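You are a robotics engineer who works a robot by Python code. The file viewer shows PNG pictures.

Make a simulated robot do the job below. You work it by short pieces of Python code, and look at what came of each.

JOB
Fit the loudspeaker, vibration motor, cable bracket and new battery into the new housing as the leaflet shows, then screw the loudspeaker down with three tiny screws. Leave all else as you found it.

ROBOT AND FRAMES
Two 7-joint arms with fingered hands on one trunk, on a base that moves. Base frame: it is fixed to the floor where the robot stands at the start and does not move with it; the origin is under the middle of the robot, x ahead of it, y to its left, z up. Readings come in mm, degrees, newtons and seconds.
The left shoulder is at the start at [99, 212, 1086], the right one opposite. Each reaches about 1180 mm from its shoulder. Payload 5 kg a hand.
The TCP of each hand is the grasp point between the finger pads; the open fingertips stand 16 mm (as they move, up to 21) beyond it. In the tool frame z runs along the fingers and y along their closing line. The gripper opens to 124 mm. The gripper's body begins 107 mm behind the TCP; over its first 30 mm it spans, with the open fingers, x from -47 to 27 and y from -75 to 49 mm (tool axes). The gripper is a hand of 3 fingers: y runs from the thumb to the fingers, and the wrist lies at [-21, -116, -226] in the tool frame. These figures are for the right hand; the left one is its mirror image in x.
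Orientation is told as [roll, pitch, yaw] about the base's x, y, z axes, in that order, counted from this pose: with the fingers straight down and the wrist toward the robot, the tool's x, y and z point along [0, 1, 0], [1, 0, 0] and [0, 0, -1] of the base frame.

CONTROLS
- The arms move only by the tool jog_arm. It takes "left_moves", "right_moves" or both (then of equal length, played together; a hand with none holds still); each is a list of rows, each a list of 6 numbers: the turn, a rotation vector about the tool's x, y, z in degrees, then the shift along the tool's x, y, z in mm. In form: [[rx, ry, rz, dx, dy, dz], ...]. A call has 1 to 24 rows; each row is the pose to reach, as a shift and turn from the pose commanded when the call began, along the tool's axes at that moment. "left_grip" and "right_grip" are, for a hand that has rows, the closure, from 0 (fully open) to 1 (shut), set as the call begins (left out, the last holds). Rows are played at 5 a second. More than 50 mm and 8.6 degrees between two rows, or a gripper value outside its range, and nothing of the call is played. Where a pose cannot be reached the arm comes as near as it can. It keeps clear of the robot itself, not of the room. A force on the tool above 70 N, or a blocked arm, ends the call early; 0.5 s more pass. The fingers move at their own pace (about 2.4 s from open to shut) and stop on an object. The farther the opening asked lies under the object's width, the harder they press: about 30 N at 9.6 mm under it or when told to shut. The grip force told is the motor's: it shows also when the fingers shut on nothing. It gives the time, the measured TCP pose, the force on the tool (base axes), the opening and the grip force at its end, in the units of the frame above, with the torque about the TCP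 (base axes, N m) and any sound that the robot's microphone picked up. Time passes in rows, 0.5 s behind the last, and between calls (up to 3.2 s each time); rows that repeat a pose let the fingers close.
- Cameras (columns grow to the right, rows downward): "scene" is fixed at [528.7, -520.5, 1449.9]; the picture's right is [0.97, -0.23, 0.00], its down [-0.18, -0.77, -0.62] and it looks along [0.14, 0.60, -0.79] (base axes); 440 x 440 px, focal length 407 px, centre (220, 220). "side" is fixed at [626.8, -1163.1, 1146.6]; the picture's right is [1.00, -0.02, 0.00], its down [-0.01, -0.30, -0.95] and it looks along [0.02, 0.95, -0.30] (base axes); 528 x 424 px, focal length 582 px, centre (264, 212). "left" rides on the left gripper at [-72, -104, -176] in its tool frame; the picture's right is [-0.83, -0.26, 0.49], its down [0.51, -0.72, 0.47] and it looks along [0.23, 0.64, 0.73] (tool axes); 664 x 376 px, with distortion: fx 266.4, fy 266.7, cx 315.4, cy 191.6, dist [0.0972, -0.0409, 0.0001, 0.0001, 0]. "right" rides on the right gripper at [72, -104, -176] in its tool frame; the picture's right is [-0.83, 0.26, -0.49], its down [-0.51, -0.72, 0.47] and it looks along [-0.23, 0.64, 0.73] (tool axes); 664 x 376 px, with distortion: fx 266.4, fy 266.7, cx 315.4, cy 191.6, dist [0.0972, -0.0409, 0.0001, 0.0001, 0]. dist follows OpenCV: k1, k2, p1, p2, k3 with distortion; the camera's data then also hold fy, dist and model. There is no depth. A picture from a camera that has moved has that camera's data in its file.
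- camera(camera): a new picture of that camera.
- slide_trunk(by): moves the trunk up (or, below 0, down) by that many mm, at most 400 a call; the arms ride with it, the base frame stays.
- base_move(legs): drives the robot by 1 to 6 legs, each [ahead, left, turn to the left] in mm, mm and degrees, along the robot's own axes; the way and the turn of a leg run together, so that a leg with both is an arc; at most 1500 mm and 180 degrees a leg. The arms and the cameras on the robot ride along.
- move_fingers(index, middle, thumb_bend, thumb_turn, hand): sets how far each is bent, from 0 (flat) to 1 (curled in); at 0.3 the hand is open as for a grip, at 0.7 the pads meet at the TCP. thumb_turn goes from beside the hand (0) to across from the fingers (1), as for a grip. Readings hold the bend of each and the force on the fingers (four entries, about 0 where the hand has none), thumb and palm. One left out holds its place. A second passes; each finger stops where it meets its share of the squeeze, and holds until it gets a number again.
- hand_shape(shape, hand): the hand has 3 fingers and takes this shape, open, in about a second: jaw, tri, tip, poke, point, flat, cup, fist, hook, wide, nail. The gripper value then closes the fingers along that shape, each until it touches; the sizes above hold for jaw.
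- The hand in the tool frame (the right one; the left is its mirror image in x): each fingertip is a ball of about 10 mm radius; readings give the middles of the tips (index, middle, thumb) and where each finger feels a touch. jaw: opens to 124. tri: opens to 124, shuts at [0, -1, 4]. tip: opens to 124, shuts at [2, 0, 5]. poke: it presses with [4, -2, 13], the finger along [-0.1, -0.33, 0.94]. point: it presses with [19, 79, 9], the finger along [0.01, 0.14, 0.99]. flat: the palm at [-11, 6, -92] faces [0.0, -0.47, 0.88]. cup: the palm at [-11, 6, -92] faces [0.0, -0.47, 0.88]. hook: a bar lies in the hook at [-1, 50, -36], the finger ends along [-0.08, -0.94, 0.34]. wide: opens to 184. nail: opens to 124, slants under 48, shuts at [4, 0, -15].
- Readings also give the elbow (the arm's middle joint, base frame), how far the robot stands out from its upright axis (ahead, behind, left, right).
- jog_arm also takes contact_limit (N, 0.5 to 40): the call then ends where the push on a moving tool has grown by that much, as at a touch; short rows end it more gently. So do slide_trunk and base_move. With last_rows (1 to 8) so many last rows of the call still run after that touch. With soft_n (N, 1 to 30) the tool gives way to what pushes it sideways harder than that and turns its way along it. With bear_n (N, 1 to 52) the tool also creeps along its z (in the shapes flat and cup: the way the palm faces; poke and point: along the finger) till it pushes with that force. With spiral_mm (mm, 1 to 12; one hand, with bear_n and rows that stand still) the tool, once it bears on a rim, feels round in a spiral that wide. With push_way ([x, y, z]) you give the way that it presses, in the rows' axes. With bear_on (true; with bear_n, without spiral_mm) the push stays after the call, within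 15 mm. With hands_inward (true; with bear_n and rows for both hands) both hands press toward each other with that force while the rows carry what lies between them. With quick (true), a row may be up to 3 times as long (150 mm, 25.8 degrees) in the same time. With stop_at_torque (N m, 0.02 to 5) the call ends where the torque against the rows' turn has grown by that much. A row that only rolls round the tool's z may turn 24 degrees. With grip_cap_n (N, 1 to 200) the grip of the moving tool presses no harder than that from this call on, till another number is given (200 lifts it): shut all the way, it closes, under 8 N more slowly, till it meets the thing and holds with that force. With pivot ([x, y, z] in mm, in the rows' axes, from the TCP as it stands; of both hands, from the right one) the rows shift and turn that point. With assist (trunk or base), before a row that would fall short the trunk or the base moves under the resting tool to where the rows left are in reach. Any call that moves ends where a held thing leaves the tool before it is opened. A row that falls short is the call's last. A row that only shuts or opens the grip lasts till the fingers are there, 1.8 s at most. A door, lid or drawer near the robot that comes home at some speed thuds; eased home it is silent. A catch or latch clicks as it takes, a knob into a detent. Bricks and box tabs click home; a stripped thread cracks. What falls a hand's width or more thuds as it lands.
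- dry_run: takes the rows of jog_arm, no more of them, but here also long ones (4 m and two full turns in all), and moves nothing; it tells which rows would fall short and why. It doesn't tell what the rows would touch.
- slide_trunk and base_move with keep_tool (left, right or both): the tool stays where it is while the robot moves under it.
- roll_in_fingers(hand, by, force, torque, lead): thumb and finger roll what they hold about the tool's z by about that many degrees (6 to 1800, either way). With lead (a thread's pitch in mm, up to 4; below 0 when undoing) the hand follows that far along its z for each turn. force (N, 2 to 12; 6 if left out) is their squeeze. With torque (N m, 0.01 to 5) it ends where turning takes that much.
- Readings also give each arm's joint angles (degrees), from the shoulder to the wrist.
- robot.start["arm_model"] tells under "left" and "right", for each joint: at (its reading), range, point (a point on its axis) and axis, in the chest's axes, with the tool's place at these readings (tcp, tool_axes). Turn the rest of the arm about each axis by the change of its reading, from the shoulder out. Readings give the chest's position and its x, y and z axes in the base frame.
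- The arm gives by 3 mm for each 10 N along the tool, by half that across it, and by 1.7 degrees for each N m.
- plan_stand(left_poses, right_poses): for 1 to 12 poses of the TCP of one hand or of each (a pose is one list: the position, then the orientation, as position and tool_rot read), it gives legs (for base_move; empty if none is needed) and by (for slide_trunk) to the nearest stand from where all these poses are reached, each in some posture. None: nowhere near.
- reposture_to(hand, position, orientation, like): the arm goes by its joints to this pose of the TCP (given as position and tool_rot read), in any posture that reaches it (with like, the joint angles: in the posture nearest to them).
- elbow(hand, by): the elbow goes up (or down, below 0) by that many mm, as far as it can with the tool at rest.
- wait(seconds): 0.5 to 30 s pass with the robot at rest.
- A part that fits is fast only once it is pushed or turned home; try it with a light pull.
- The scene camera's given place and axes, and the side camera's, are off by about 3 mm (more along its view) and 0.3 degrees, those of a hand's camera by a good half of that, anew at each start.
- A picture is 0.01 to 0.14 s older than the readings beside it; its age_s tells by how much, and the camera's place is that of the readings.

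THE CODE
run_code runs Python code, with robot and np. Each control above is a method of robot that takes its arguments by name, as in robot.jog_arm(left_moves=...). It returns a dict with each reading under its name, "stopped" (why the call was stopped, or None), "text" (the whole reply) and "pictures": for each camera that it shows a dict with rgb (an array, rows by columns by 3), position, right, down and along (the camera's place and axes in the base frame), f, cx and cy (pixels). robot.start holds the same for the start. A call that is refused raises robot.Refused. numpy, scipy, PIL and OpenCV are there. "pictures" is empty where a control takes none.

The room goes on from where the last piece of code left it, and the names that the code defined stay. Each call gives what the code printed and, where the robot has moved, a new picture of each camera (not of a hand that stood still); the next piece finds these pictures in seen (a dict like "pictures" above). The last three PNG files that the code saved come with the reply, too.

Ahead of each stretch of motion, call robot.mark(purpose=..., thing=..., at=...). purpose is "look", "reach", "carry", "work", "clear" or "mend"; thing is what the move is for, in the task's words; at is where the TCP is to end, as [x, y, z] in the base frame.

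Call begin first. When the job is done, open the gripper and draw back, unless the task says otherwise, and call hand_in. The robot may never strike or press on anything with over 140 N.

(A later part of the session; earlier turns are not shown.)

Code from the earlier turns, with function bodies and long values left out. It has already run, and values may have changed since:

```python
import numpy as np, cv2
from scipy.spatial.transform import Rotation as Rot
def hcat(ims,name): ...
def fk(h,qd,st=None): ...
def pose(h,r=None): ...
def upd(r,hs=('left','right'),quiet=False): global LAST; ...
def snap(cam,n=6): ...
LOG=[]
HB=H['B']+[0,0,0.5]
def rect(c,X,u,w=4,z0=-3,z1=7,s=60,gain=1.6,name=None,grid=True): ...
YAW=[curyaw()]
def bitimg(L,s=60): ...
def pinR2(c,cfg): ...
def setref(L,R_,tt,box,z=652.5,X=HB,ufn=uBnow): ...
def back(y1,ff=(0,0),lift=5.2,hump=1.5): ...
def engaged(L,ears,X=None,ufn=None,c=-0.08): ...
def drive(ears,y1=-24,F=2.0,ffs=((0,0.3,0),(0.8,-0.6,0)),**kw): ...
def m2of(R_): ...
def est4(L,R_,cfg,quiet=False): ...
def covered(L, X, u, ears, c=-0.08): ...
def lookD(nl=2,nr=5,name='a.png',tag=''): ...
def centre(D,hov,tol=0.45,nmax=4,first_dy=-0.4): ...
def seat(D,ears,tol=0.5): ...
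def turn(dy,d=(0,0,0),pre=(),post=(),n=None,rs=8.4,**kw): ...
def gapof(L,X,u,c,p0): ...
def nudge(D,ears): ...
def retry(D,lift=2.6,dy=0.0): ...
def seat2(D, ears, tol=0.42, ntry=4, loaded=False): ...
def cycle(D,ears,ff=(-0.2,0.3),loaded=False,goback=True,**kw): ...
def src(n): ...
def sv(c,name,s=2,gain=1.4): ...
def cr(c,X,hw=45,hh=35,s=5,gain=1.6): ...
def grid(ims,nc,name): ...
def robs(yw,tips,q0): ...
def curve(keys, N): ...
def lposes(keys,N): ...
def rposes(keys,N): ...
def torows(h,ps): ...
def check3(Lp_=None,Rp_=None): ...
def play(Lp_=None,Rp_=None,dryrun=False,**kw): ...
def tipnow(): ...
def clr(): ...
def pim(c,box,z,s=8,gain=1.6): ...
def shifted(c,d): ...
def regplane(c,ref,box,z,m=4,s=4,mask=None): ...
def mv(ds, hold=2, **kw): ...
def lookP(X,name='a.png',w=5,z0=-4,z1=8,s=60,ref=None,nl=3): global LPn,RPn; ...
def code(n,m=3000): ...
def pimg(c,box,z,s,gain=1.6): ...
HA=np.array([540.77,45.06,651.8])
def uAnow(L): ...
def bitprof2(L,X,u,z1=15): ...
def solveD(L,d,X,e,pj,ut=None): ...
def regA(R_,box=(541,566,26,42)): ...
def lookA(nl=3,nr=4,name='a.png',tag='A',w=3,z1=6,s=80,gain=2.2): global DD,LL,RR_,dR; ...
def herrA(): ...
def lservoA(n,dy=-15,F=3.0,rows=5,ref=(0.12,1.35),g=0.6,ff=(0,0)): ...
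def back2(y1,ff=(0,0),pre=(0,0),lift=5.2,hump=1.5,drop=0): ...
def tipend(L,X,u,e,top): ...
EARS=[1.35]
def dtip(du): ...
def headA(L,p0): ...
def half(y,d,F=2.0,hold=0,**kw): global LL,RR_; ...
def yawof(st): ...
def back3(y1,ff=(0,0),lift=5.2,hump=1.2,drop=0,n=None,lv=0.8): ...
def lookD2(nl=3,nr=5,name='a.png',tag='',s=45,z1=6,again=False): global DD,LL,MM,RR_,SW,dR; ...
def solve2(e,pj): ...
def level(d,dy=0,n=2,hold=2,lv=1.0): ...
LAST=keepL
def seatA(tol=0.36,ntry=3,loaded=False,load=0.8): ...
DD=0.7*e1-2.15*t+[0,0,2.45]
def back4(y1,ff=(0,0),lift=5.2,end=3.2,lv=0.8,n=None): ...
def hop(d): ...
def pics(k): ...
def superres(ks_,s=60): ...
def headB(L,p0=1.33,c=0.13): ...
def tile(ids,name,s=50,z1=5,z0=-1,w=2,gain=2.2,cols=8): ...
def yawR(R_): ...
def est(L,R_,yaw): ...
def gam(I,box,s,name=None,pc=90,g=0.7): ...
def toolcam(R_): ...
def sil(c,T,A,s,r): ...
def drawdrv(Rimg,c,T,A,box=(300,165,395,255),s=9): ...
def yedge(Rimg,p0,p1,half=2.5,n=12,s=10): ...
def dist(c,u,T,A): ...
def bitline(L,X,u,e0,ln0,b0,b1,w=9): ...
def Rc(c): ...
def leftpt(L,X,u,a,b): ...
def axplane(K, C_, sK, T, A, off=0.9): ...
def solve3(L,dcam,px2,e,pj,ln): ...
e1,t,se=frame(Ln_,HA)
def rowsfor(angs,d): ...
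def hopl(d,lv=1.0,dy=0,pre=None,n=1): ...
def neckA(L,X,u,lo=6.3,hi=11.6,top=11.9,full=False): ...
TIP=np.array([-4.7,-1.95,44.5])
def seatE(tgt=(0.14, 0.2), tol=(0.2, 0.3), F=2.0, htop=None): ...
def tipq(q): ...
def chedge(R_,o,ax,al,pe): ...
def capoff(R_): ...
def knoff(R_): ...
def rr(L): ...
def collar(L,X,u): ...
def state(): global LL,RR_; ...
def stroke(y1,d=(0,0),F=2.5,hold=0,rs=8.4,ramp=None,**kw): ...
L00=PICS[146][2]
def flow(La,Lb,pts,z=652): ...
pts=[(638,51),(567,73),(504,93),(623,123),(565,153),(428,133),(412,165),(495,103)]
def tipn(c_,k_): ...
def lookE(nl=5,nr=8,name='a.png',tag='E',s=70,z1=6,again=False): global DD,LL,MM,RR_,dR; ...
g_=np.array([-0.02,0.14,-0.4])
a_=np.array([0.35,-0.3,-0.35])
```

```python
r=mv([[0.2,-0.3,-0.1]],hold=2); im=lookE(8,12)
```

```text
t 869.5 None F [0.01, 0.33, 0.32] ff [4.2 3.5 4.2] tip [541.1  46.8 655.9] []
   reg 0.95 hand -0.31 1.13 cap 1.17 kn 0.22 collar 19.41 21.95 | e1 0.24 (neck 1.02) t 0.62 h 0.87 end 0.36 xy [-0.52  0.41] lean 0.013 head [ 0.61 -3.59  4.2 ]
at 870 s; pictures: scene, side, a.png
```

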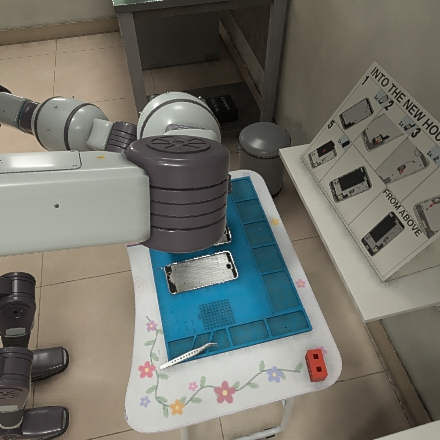

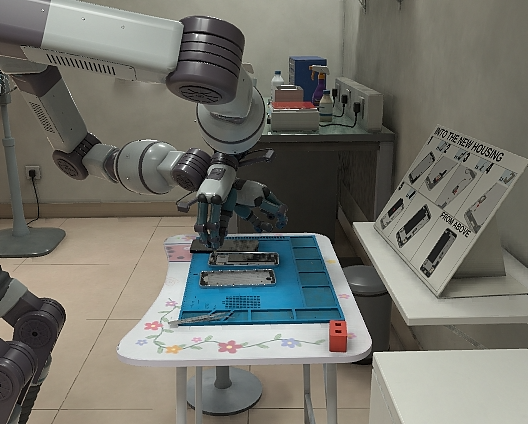

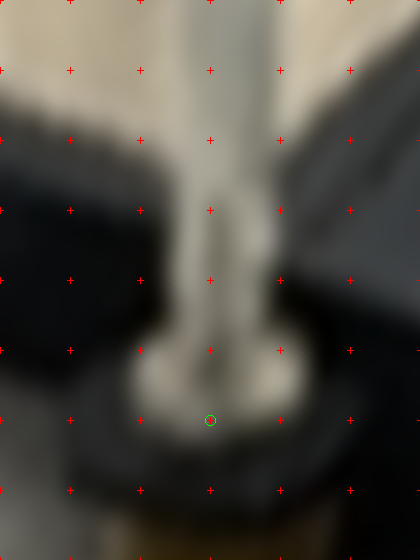

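```python
for r in LOG:
    if r['t']>840 and (r['t']<851 or r['t']>863):
        p,R=pose('right',r); q=np.array(r['right_joint angles']); o=fk('right',q,r); print(r['t'],q,(p+R@TIP).round(2),(o[0]+o[1]@TIP).round(2),r['chest position'],r['right_elbow'])
import json
print(json.dumps(robot.start['arm_model']['right'])[:1500])
```

```text
840.9 [ 110.6    2.2 -114.5   89.    96.3 -109.2 -155.1] [539.4   45.82 657.84] [540.58  46.08 657.64] [63.8, 0.7, 1201.5] [548.1, -195.0, 1095.1]
841.7 [ 110.5    2.  -114.4   88.7   96.3 -109.3 -155.1] [540.6   47.62 657.34] [540.98  47.99 657.49] [63.8, 0.7, 1201.5] [547.9, -192.3, 1093.8]
842.4 [ 110.4    1.9 -114.5   88.6   96.2 -109.2 -155.2] [540.8   47.82 656.44] [540.55  48.52 655.86] [63.8, 0.7, 1201.5] [554.3, -192.5, 1090.9]
843.1 [ 110.4    2.  -114.5   88.5   96.2 -109.3 -155.3] [540.8   46.62 657.14] [541.51  47.09 655.94] [63.7, 0.7, 1201.5] [554.3, -192.5, 1090.9]
843.8 [ 110.4    1.9 -114.5   88.4   96.1 -109.3 -155.3] [540.8   46.62 656.64] [542.26  47.91 655.93] [63.6, 0.7, 1201.5] [554.3, -192.5, 1090.9]
844.5 [ 110.4    1.9 -114.5   88.5   96.1 -109.3 -155.2] [540.5   46.32 656.14] [541.7   47.96 656.05] [63.7, 0.7, 1201.5] [554.3, -192.5, 1090.9]
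845.2 [ 110.4    1.9 -114.5   88.5   96.1 -109.3 -155.2] [540.6   46.22 656.14] [541.7   47.96 656.05] [63.7, 0.7, 1201.5] [554.3, -192.5, 1090.9]
845.9 [ 110.4    2.1 -114.5   88.8   96.1 -109.2 -155.1] [538.23  45.69 655.43] [540.59  46.77 655.9 ] [63.7, 0.7, 1201.5] [548.5, -192.8, 1089.5]
846.6 [ 110.3    1.9 -114.4   88.6   96.1 -109.3 -155.1] [540.46  47.95 655.85] [540.26  48.79 655.81] [63.6, 0.7, 1201.5] [552.4, -193.5, 1091.5]
847.4 [ 110.3    1.9 -114.4   88.6   96.1 -109.3 -155.1] [540.56  47.95 655.95] [540.29  48.79 655.83] [63.7, 0.7, 1201.5] [552.4, -193.5, 1091.5]
848.1 [ 110.3    2.  -114.4   88.5   96.1 -109.3 -155.3] [540.76  47.35 656.25] [541.22  47.85 655.62] [63.7, 0.7, 1201.5] [552.4, -193.5, 1091.5]
848.8 [ 110.3    1.8 -114.4   88.3   96.1 -109.4 -155.3] [541.66  48.95 656.25] [541.73  48.99 655.93] [63.6, 0.6, 1201.5] [551.5, -192.7, 1090.1]
849.5 [ 110.3    1.8 -114.4   88.3   96.1 -109.4 -155.3] [541.66  48.95 656.25] [541.73  49.09 655.93] [63.6, 0.7, 1201.5] [551.5, -192.7, 1090.1]
850.2 [ 110.3    1.9 -114.4   88.4   96.1 -109.4 -155.3] [541.66  48.95 656.15] [541.47  48.25 655.81] [63.7, 0.7, 1201.5] [551.5, -192.7, 1090.1]
850.5 [ 110.3    1.9 -114.4   88.4   96.1 -109.4 -155.3] [541.66  48.95 656.25] [541.49  48.25 655.88] [63.7, 0.7, 1201.5] [550.2, -196.3, 1093.4]
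863.4 [ 112.1    2.1 -115.4   89.2   97.9 -107.9 -155.4] [541.96  45.32 660.71] [542.9   44.96 660.2 ] [64.7, -0.5, 1199.4] [550.9, -196.4, 1103.4]
864.2 [ 111.8    1.8 -115.4   89.1   97.7 -107.8 -155.2] [540.79  47.8  658.1 ] [540.66  47.63 657.62] [64.7, -0.9, 1199.5] [546.6, -196.7, 1100.4]
864.9 [ 111.7    1.8 -115.4   89.    97.7 -107.8 -155.2] [539.79  48.1  656.6 ] [540.54  47.63 656.65] [64.8, -0.8, 1199.4] [551.2, -193.1, 1098.0]
865.6 [ 111.8    2.  -115.4   89.    97.6 -107.7 -155.3] [540.39  46.89 657.4 ] [542.74  46.23 656.96] [64.8, -0.9, 1199.4] [553.0, -197.1, 1101.4]
866.3 [ 111.7    1.8 -115.4   89.    97.6 -107.8 -155.2] [539.99  48.2  655.8 ] [540.97  47.71 656.75] [64.7, -0.7, 1199.5] [552.5, -196.4, 1099.5]
867.4 [ 111.6    1.8 -115.4   88.9   97.6 -107.8 -155.3] [540.39  48.6  655.9 ] [540.54  47.58 655.85] [64.6, -0.8, 1199.5] [551.3, -194.7, 1098.3]
868.1 [ 111.7    1.9 -115.4   89.    97.5 -107.8 -155.4] [541.09  46.79 655.9 ] [541.71  46.79 656.46] [64.7, -0.8, 1199.4] [553.0, -195.1, 1100.4]
868.8 [ 111.7    2.  -115.4   89.    97.5 -107.8 -155.4] [540.99  46.8  655.9 ] [542.15  45.85 656.49] [64.7, -0.8, 1199.5] [553.0, -195.1, 1100.4]
869.5 [ 111.7    2.  -115.4   89.    97.5 -107.8 -155.4] [541.09  46.8  655.9 ] [542.15  45.85 656.49] [64.7, -0.8, 1199.5] [553.0, -195.1, 1100.4]
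{"at": [58.86, 31.58, -6.17, 121.89, 29.06, -100.44, 21.13], "range": [[-66.0, 170.0], [-23.0, 147.0], [-147.0, 147.0], [2.0, 144.0], [-164.0, 164.0], [-115.0, 115.0], [-172.0, 172.0]], "point": [[20.0, -128.0, 0.0], [20.0, -211.7, 0.0], [124.7, -286.9, -63.2], [389.0, -459.0, -181.2], [435.0, -423.1, -47.6], [462.7, -316.7, 231.8], [515.3, -316.7, 215.9]], "axis": [[0.0, -1.0, 0.0], [-0.5171, 0.0, -0.8559], [0.7291, -0.5237, -0.4405], [-0.3901, -0.8469, 0.3613], [0.0923, 0.3544, 0.9305], [0.1041, -0.9328, 0.345], [0.9572, -0.0003, -0.2896]], "slides": [false, false, false, false, false, false, false], "tcp": [689.2, -295.4, 118.1], "tool_axes": [[0.0003, 1.0, 0.0], [0.8073, -0.0002, 0.5902], [0.5902, -0.0001, -0.8073]]}
at 870 s; pictures: none, as the robot has not moved
```

```python
c_=np.array([0.3,-0.55,0.05])
r=mv([c_/3,2*c_/3,c_],hold=1); im=lookE(8,12); print(r['right_joint angles'])
```

```text
t 870.4 None F [-0.4, 0.4, -0.4] ff [4.2 3.4 4.2] tip [541.6  46.2 656.9] []
   reg 0.93 hand -0.40 -0.40 cap 1.41 kn -0.00 collar 20.14 22.70 | e1 0.14 (neck 1.72) t -0.61 h 1.02 end 1.18 xy [ 0.18 -0.59] lean 0.013 head [ 0.63 -3.59  4.22]
[111.7, 2.1, -115.4, 89.0, 97.4, -107.7, -155.5]
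at 870 s; pictures: scene, side, a.png
```

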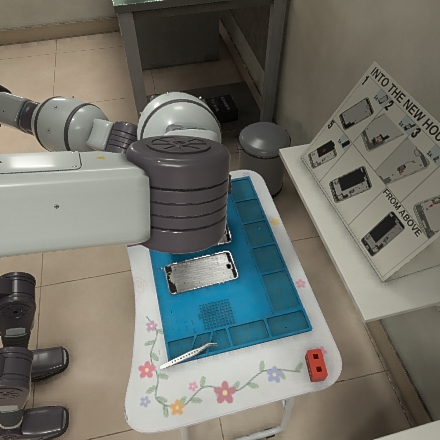

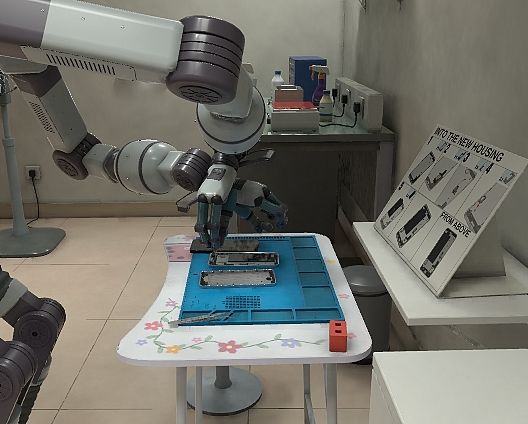

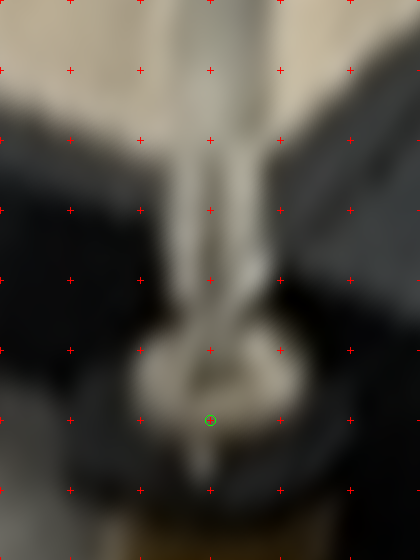

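```python
def jstep(dq,hold=2,extra=None):
    q=np.array(LAST['right_joint angles']); p0,R0_=fk('right',q)[:2]; rows=[]
    for d in (dq if isinstance(dq[0],(list,tuple,np.ndarray)) else [dq]):
        p1,R1=fk('right',q+np.array(d,float))[:2]; rows.append([float(x) for x in np.r_[Rot.from_matrix(R0_.T@R1).as_rotvec(degrees=True),R0_.T@(p1-p0)]])
    print('expect',(p1+R1@TIP-p0-R0_@TIP).round(2))
    r=robot.jog_arm(right_moves=rows+[rows[-1]]*hold); upd(r,('right',),quiet=True); print('t',r['t'],r['right_joint angles'],r.get('right_mean force')); return r
r=jstep([0,0,0,0,0,0.15,0]); im=lookE(8,12)
```

```text
expect [-0.04  0.65 -0.39]
t 871.1 [111.6, 2.1, -115.4, 88.9, 97.4, -107.7, -155.5] [-0.46, -0.12, 1.15]
   reg 0.93 hand -0.82 -0.04 cap 1.47 kn -0.01 collar 19.60 22.14 | e1 0.23 (neck 1.22) t -0.21 h 0.67 end 0.67 xy [-0.09 -0.29] lean 0.009 head [ 0.61 -3.57  4.18]
at 871 s; pictures: scene, side, a.png
```

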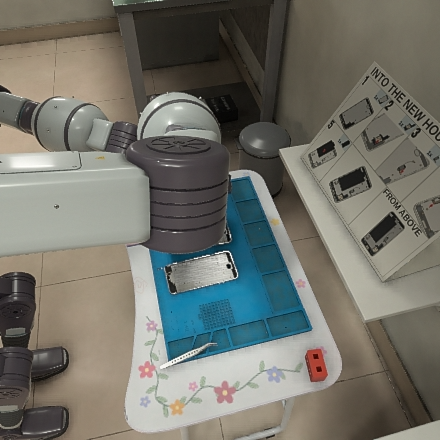

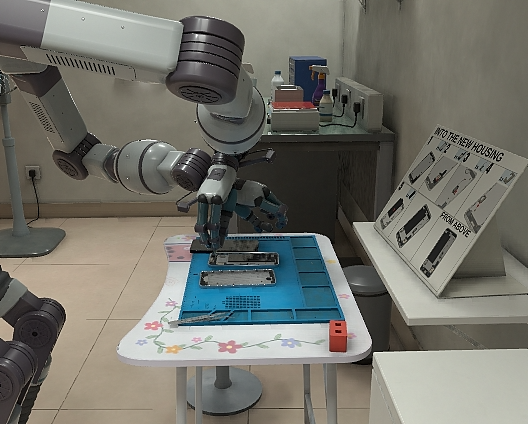

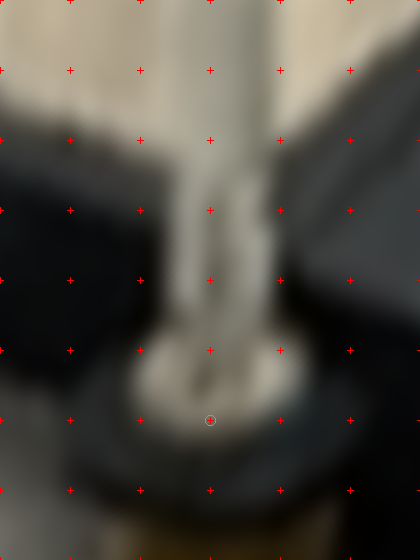

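```python
EARS[0]=0.6; ok,ims,hd=stroke(204,d=0.8*t,F=2.3,ramp=2); hcat(ims,'a.png')
```

```text
t 872.8 yaw 204.2 None F [-1.5, 0.0, 2.8] tip [541.7  46.7 655.4] []
    head [ 0.45 -3.68  4.13] bit e1 0.09 proj 0.37 collar 21.50 lean 0.001 (hand -0.001) cap 0.46 [0.01, 0.04, 0.01] 6.5 [4.4, 3.7, 0.0, 0.1, 4.4, 0.1] [-14.9, 8.6, 4.1] [630.57  46.91]
at 873 s; pictures: scene, right, side, a.png
```

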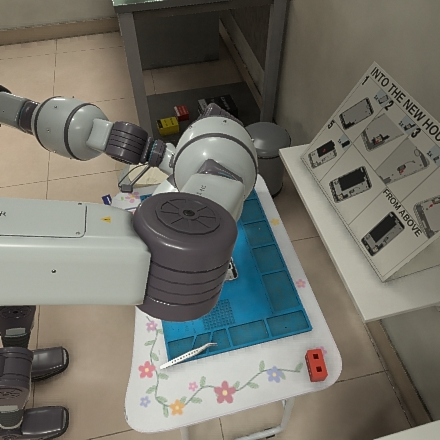

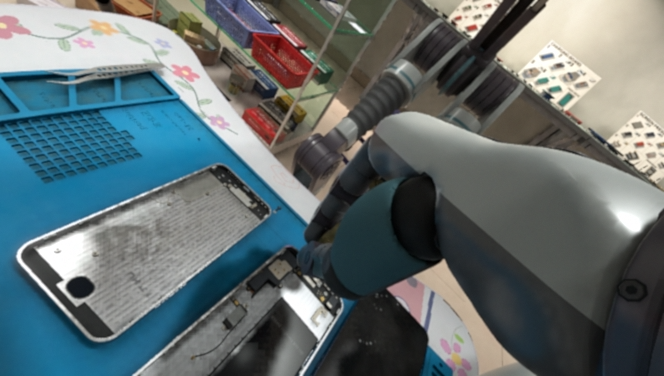

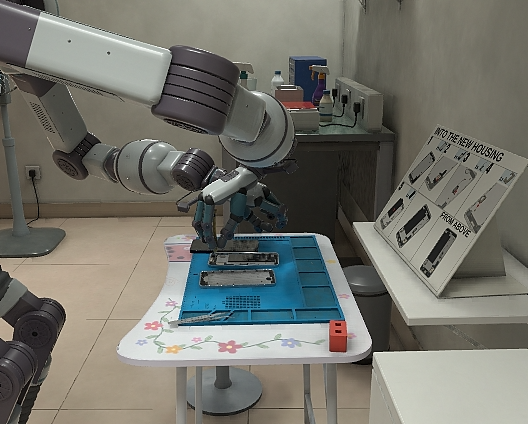

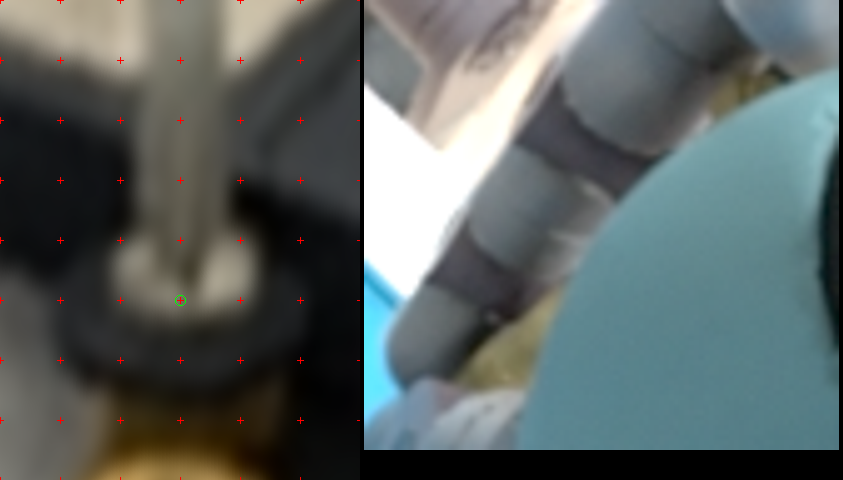

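```python
EARS[0]=0.45; ok,ims,hd=stroke(114,d=(-0.3,-0.3),F=2.3,ramp=3,hold=1,stop_at_torque=0.03); hcat(ims,'a.png')
```

```text
t 874.7 yaw 174.3 stopped in row 5 (right hand): the torque grew by the amount asked; the commanded pose is now the measured one F [-0.1, 0.2, 1.1] tip [540.9  49.4 656.4] []
    head [ 0.54 -3.65  4.2 ] bit e1 -0.01 proj 0.12 collar 24.91 lean 0.003 (hand 0.003) cap -1.94 [-0.01, 0.0, 0.04] 6.6 [4.8, 3.9, 0.0, 0.1, 4.5, 0.0] [-14.9, 8.6, 4.1] [630.71  45.71]
at 875 s; pictures: scene, right, side, a.png
```

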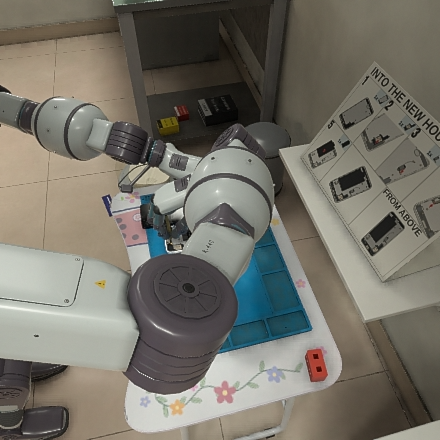

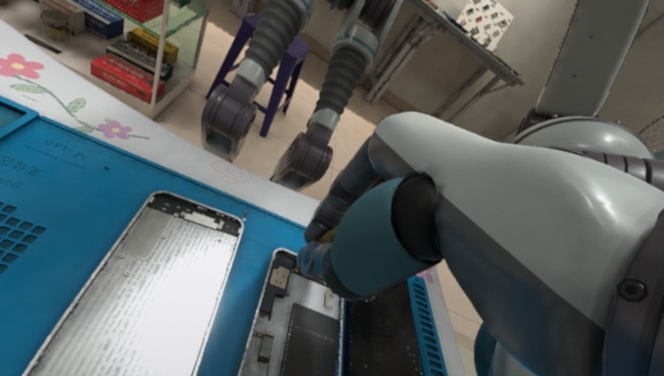

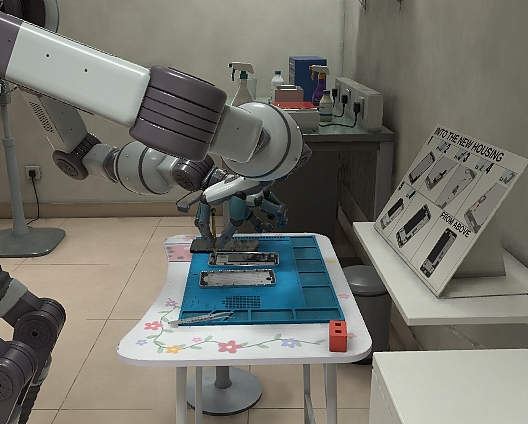

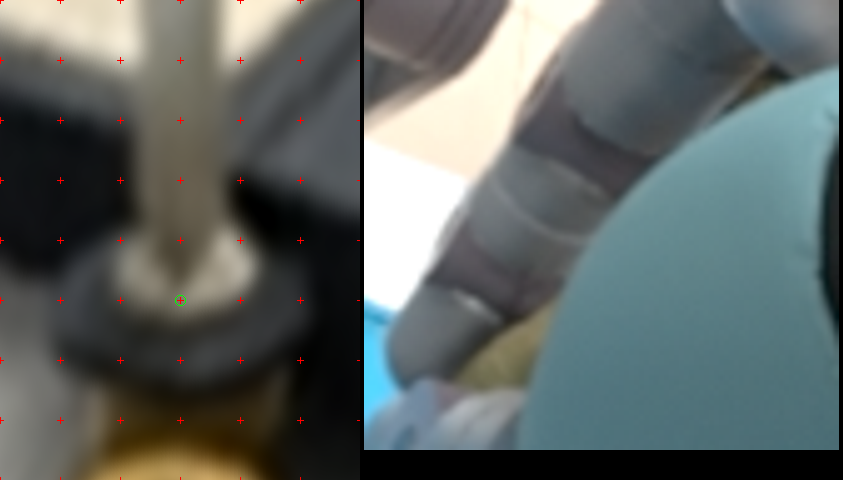

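```python
LL=snap('left',16)
def hmove(La,Lb):
    o=flow(La,Lb,pts); A=np.zeros((2*len(o),3)); A[0::2,0]=1; A[1::2,1]=1; A[0::2,2]=-(o[:,1]-HA[1]); A[1::2,2]=o[:,0]-HA[0]; k=np.linalg.lstsq(A,o[:,2:].ravel(),rcond=None)[0]; return k[:2].round(2),np.degrees(k[2]).round(2)
ks_=[788.3,790.5,793.3,798.1,805.9,810.9,813.8,828.1,833.1,835.8,850.2,855.5,858.4,871.1,872.8]
for k in ks_: print(k,hmove(L00,pics(k)[2]))
print('now',hmove(L00,LL))
print([(r['t'],r['right_ft_torque'][2]) for r in LOG if r['t']>790 and 'right_ft_torque' in r])
Lf=pics(863.4)[2]; uB=np.array([567.,75.])
hcat([rect(Lf,HA,uAnow(Lf),w=3,z0=-4,z1=3,s=70,gain=2.6),rect(Lf,HB,uB,w=3,z0=-4,z1=3,s=70,gain=2.6),rect(LL,HA,uAnow(LL),w=3,z0=-4,z1=3,s=70,gain=2.2),rect(LL,HB,uB,w=3,z0=-4,z1=3,s=70,gain=2.2)],'a.png')
```

```text
788.3 (array([ 0., -0.]), np.float64(0.0))
790.5 (array([ 0.1 , -0.05]), np.float64(-0.04))
793.3 (array([0.  , 0.48]), np.float64(0.03))
798.1 (array([-1.01,  1.74]), np.float64(-0.96))
805.9 (array([-0.42,  1.45]), np.float64(-0.94))
810.9 (array([-0.77,  1.94]), np.float64(-1.16))
813.8 (array([-0.54,  1.88]), np.float64(-1.24))
828.1 (array([-0.44,  1.83]), np.float64(-1.15))
833.1 (array([-0.5 ,  2.23]), np.float64(-1.14))
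835.8 (array([-0.47,  1.55]), np.float64(-1.26))
850.2 (array([-0.46,  1.75]), np.float64(-1.13))
855.5 (array([-0.65,  1.9 ]), np.float64(-1.19))
858.4 (array([-0.76,  1.73]), np.float64(-1.09))
871.1 (array([-0.63,  1.59]), np.float64(-0.99))
872.8 (array([-0.7 ,  1.91]), np.float64(-1.03))
now (array([-0.55,  1.26]), np.float64(-1.03))
[(790.5, -0.02), (793.3, -0.02), (798.1, 0.0), (803.7, 0.01), (804.8, 0.02), (805.9, -0.02), (810.9, -0.03), (813.8, 0.0), (819.3, -0.01), (820.2, 0.0), (821.3, 0.05), (822.6, -0.03), (824.0, 0.02), (824.9, 0.01), (825.6, -0.04), (826.3, 0.01), (827.2, -0.01), (828.1, 0.0), (833.1, 0.01), (835.8, 0.03), (840.9, 0.02), (841.7, 0.01), (842.4, -0.01), (843.1, 0.01), (843.8, -0.03), (844.5, 0.02), (845.2, -0.03), (845.9, 0.0), (846.6, 0.05), (847.4, 0.0), (848.1, 0.0), (848.8, -0.01), (849.5, 0.02), (850.2, 0.0), (850.5, -0.01), (855.5, -0.03), (858.4, -0.03), (863.4, 0.03), (864.2, 0.03), (864.9, -0.02), (865.6, -0.02), (866.3, -0.02), (867.4, 0.01), (868.1, -0.02), (868.8, 0.02), (869.5, 0.02), (870.4, -0.04), (871.1, -0.03), (872.8, 0.01), (874.7, 0.04)]
at 875 s; pictures: a.png
```

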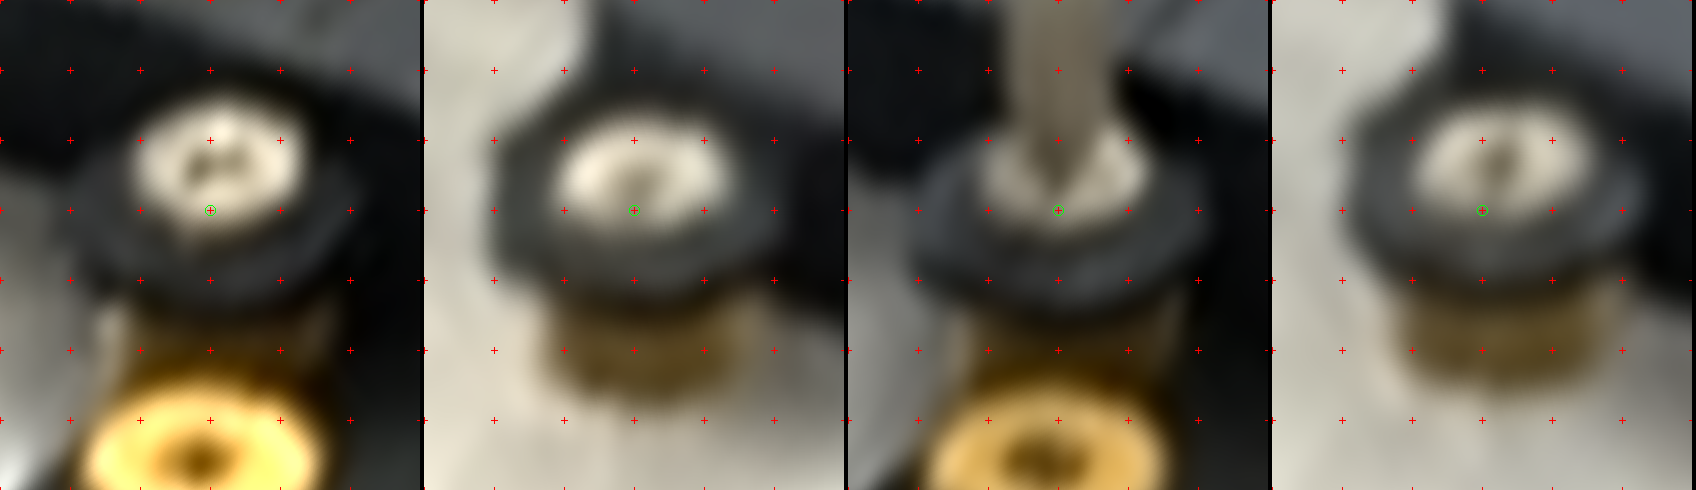

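```python
YAW[0]=174.3; ok,ims,hd=stroke(66,d=(-0.3,-1.0),F=2.3,ramp=4,hold=1); print(hmove(L00,LL))
if ok: ok,im2,hd=stroke(-24,d=(0,0),F=2.3,hold=1); ims+=im2; print(hmove(L00,LL))
hcat(ims,'a.png')
```

```text
t 878.1 yaw 66.4 None F [-0.2, 0.3, 1.2] tip [540.4  47.3 655.1] []
    head [ 0.4  -3.66  4.06] bit e1 0.14 proj 0.17 collar 21.13 lean 0.001 (hand 0.001) cap 1.26 [0.0, -0.01, 0.02] 6.6 [4.8, 4.2, 0.0, 0.1, 4.7, 0.0] [-14.9, 8.6, 4.1] [631.48  45.71]
(array([-0.82,  1.46]), np.float64(-1.06))
t 880.7 yaw -24.3 None F [0.7, -0.1, 2.5] tip [540.9  46.8 655. ] []
    head [ 0.44 -3.6   4.04] bit e1 -3.84 proj 2.72 collar 21.79 lean 0.080 (hand 0.006) cap 1.03 [-0.02, 0.01, 0.04] 6.6 [4.8, 4.1, 0.0, 0.0, 4.9, 0.0] [-14.9, 8.6, 4.1] [630.84  45.84]
(array([-0.59,  1.34]), np.float64(-1.1))
at 881 s; pictures: scene, right, side, a.png
```

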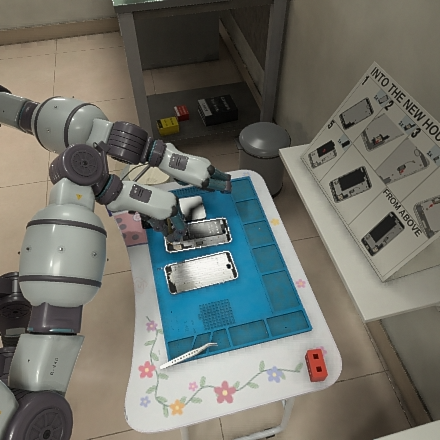

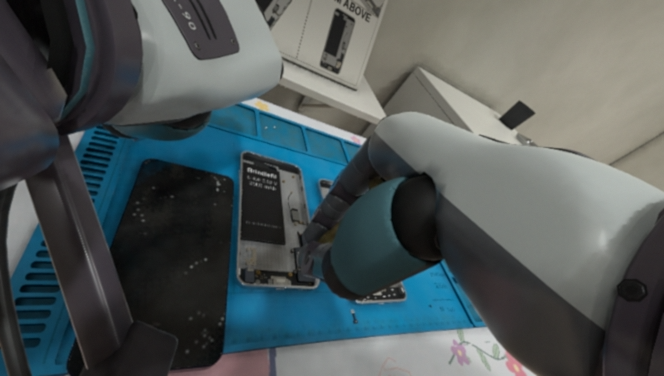

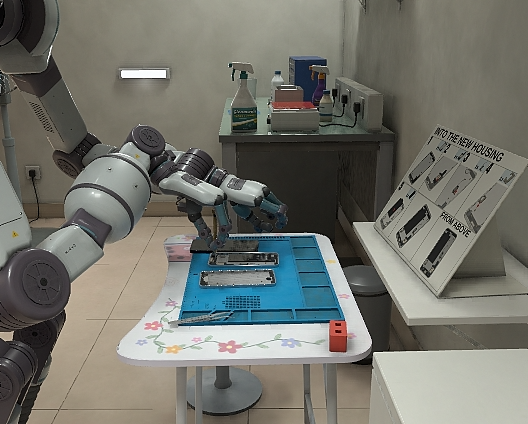

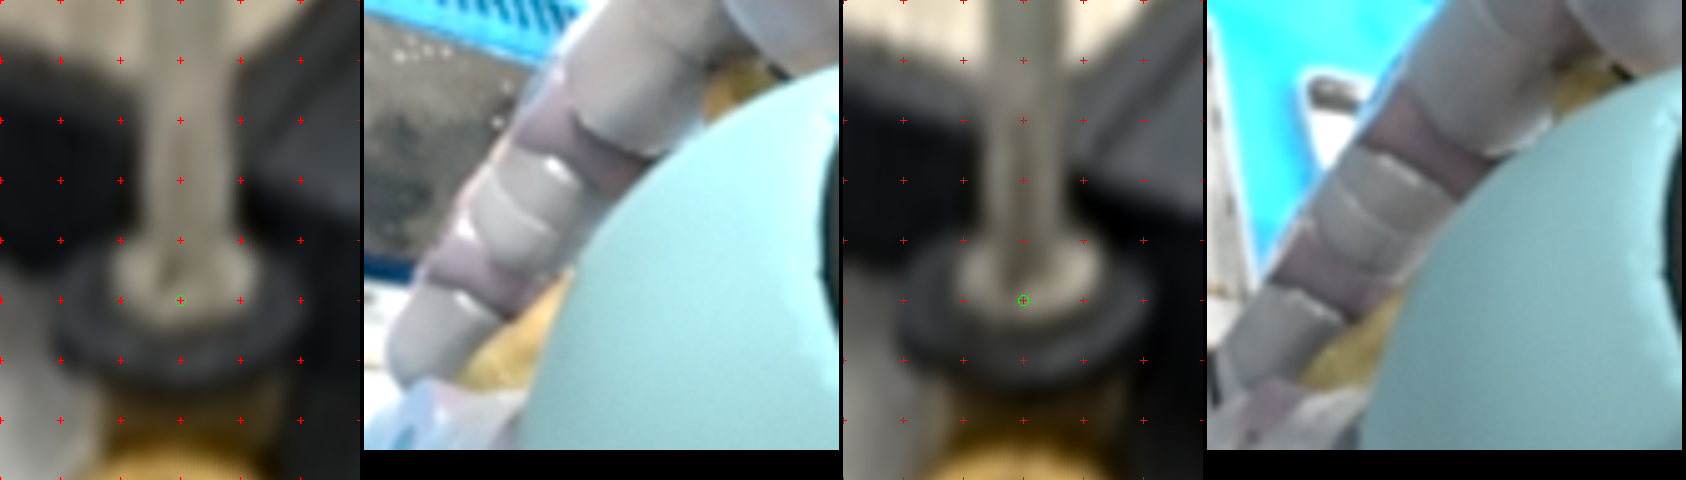

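```python
EARS[0]=0.5
r=back4(246.3,ff=(-0.9,1.2),lift=4.8,end=6.3); im=lookE(8,12,z1=10,s=60)
```

```text
BACK t 885.8 yaw 246.3 lean [-0.   -0.01] None ff [4.1 3.3 3.9] tip [540.9  48.  659.9] elbow [550.2, -189.6, 1104.8] []
   reg 0.96 hand 3.17 0.76 cap -0.81 kn -0.24 collar 22.88 25.46 | e1 0.72 (neck 4.17) t -0.88 h 3.82 end 3.64 xy [-0.18 -1.12] lean 0.008 head [ 0.54 -3.63  4.16]
at 886 s; pictures: scene, right, side, a.png
```

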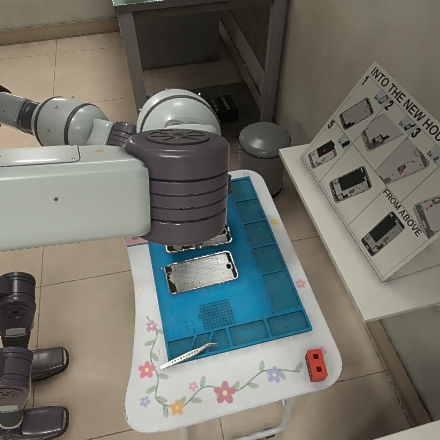

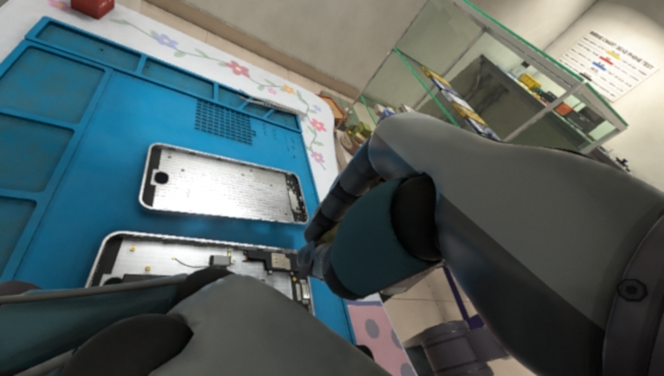

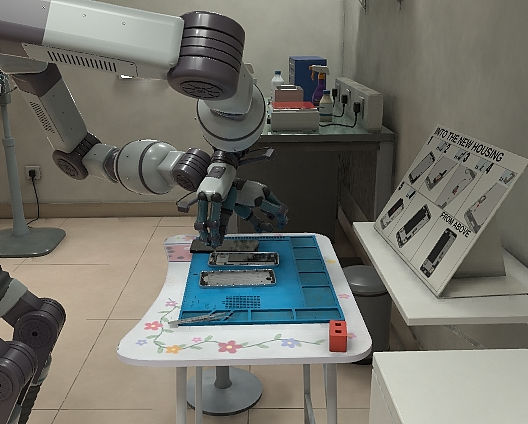

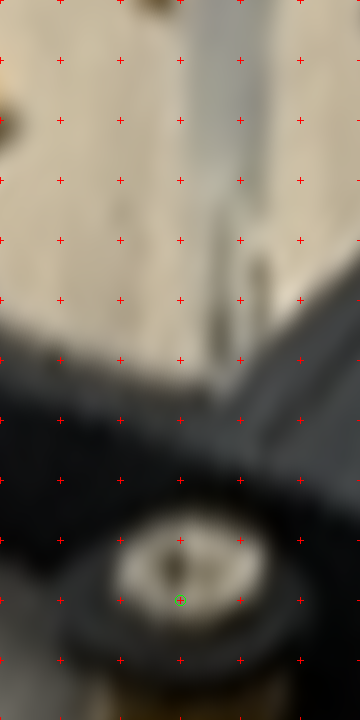

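```python
c_=np.array([0.05,0.3,-2.2]); r=mv([0.5*c_,c_],hold=2); im=lookE(8,12)
```

```text
t 886.6 None F [0.24, 0.02, -0.33] ff [4.2 3.3 4. ] tip [540.4  49.1 657.8] []
   reg 0.95 hand 1.49 1.65 cap -0.64 kn -0.18 collar 20.97 23.52 | e1 -0.01 (neck 2.17) t 0.09 h 2.40 end 1.91 xy [-0.04  0.08] lean 0.005 head [ 0.55 -3.6   4.15]
at 887 s; pictures: scene, side, a.png
```

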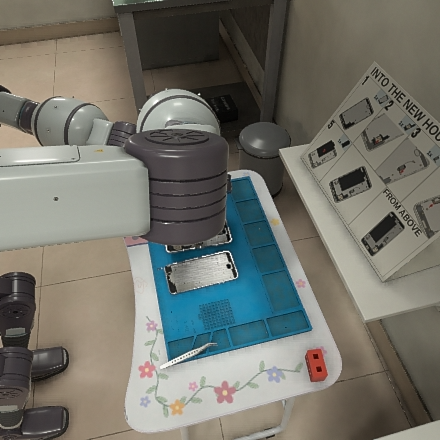

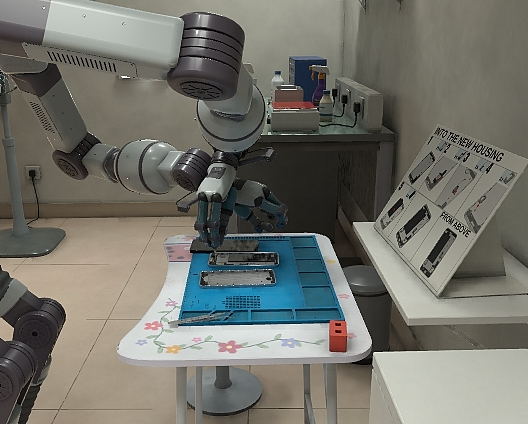

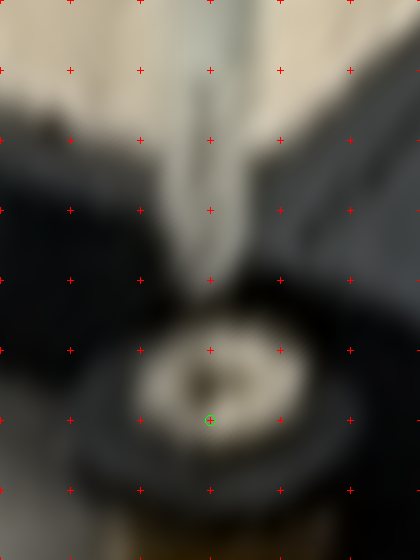

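```python
c_=0.25*e1-0.1*t+[0,0,-1.2]; r=mv([c_],hold=2); im=lookE(8,12)
```

```text
t 887.3 None F [-0.02, -0.25, -0.25] ff [4.1 3.3 4. ] tip [539.7  46.1 657.6] []
   reg 0.92 hand 1.03 0.97 cap -0.65 kn -0.07 collar 20.04 22.50 | e1 0.71 (neck 1.42) t -0.67 h 1.23 end 1.39 xy [-0.28 -0.94] lean 0.008 head [ 0.47 -3.62  4.09]
at 887 s; pictures: scene, side, a.png
```

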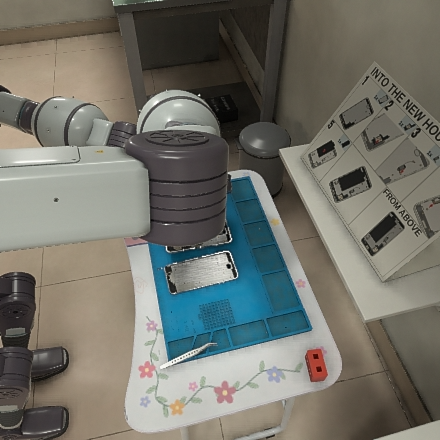

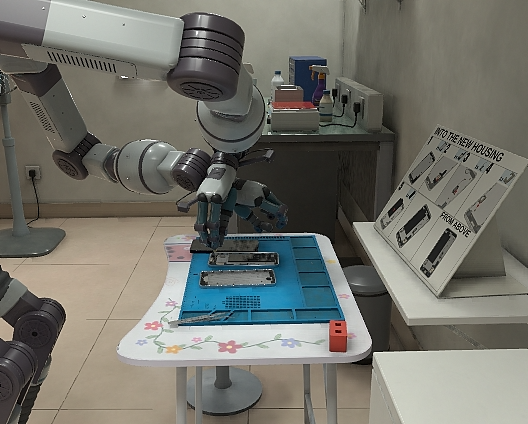

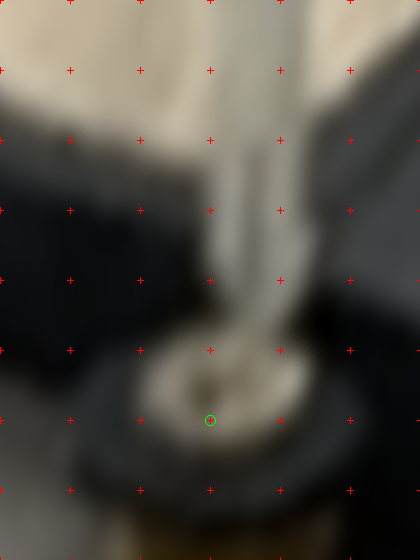

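```python
r=jstep([0,0,0,0,0,0.2,0.15]); im=lookE(8,12)
```

```text
expect [ 0.11  0.75 -0.5 ]
t 888.0 [112.1, 1.5, -116.1, 88.9, 98.1, -107.2, -155.4] [-0.27, -0.12, 0.41]
   reg 0.96 hand 0.26 3.00 cap -1.80 kn -0.46 collar 18.87 21.16 | e1 0.70 (neck 0.42) t 0.77 h 0.84 end 0.25 xy [-0.99  0.31] lean 0.015 head [ 0.36 -3.64  4.  ]
at 888 s; pictures: scene, side, a.png
```

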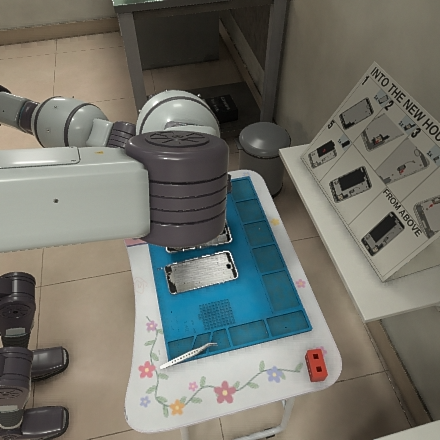

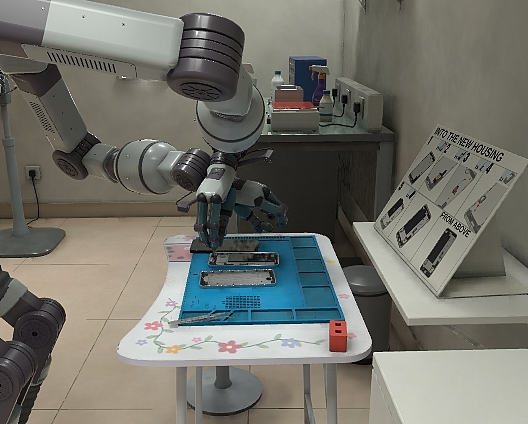

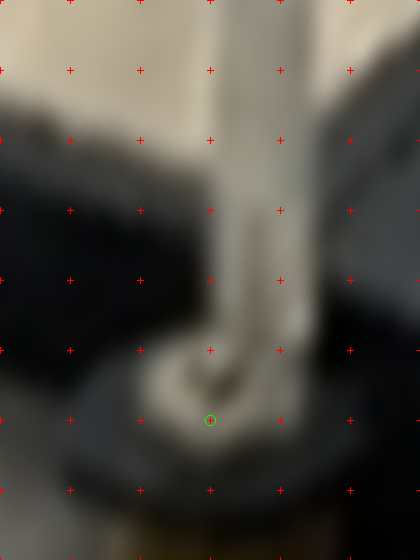

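```python
r=mv([[0.9,-0.35,-0.2]],hold=2); im=lookE(8,12)
```

```text
t 888.7 None F [0.21, -0.45, 0.15] ff [4.2 3.3 3.8] tip [540.7  48.8 657.7] []
   reg 0.95 hand -0.41 2.28 cap -0.89 kn -0.09 collar 18.98 21.45 | e1 0.66 (neck 0.42) t 0.48 h 0.69 end 0.29 xy [-0.81  0.08] lean -0.009 head [ 0.36 -3.61  3.97]
at 889 s; pictures: scene, side, a.png
```

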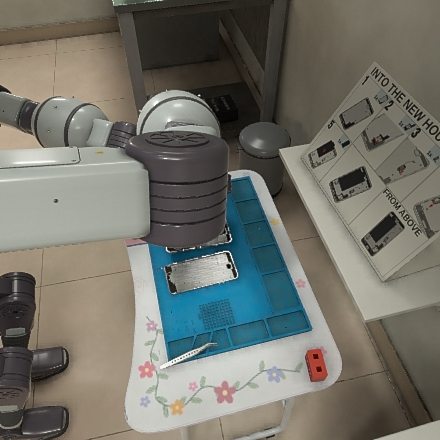

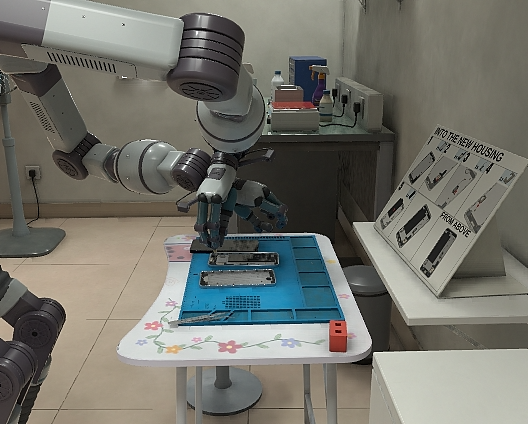

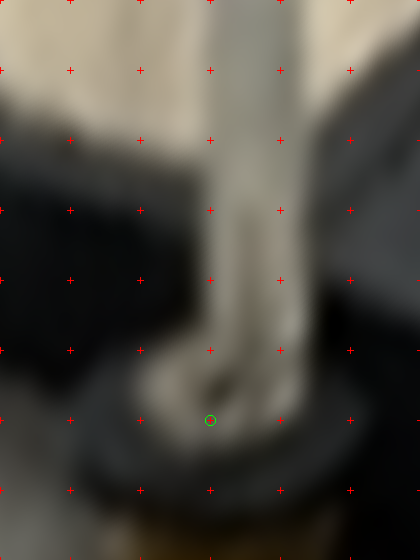

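```python
r=mv([[0.7,-0.55,-0.2]],hold=2); im=lookE(8,12)
```

```text
t 889.4 None F [0.03, 0.11, -0.04] ff [4.  3.5 3.8] tip [542.1  46.9 657.4] []
   reg 0.95 hand -0.50 0.68 cap 0.46 kn -0.04 collar 19.52 22.00 | e1 0.08 (neck 0.92) t -0.18 h 0.75 end 0.72 xy [ 0.02 -0.2 ] lean 0.000 head [ 0.48 -3.6   4.08]
at 889 s; pictures: scene, side, a.png
```

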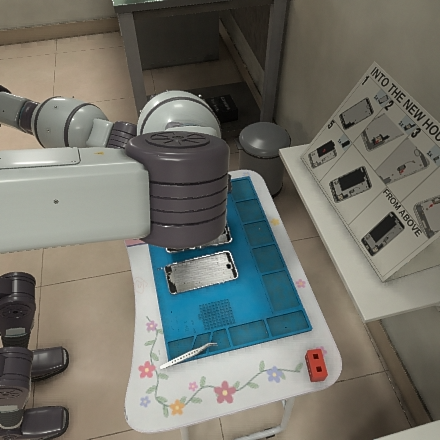

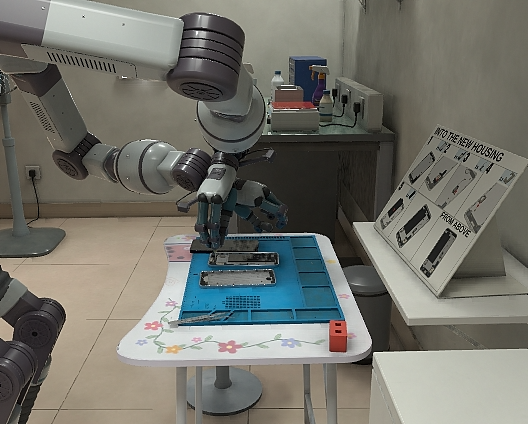

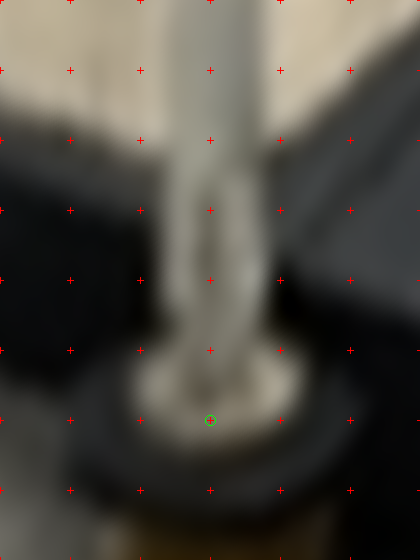

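```python
r=mv([[-0.15,0.1,-0.6],[-0.25,0.2,-1.2]],hold=1); ims=[lookE(8,8,name=None,s=60)]
if abs(DD@e1-0.15)<0.25 and abs(DD@t)<0.45:
    EARS[0]=0.42; ok,im2,hd=stroke(186,d=0.4*t+0.3*e1,F=2.3,ramp=3,hold=1); ims+=im2; print(hmove(L00,LL))
hcat(ims,'a.png')
```

```text
t 890.1 None F [0.3, 0.2, 1.4] ff [4.2 3.5 4.2] tip [542.2  46.8 655.8] []
   reg 0.95 hand -0.80 0.87 cap 0.54 kn -0.02 collar 19.20 21.65 | e1 0.14 (neck 0.77) t 0.06 h 0.55 end 0.41 xy [-0.15 -0.02] lean 0.000 head [ 0.43 -3.6   4.03]
t 892.4 yaw 185.7 None F [-1.6, -0.4, 2.3] tip [541.5  49.1 657. ] []
    head [ 0.33 -3.67  4.  ] bit e1 0.18 proj -0.18 collar 20.54 lean -0.002 (hand 0.004) cap -1.63 [0.02, -0.01, 0.03] 6.5 [4.5, 3.7, 0.1, 0.0, 4.5, 0.0] [-14.9, 8.6, 4.1] [630.63  46.06]
(array([-0.68,  1.44]), np.float64(-0.97))
at 892 s; pictures: scene, right, side, a.png
```

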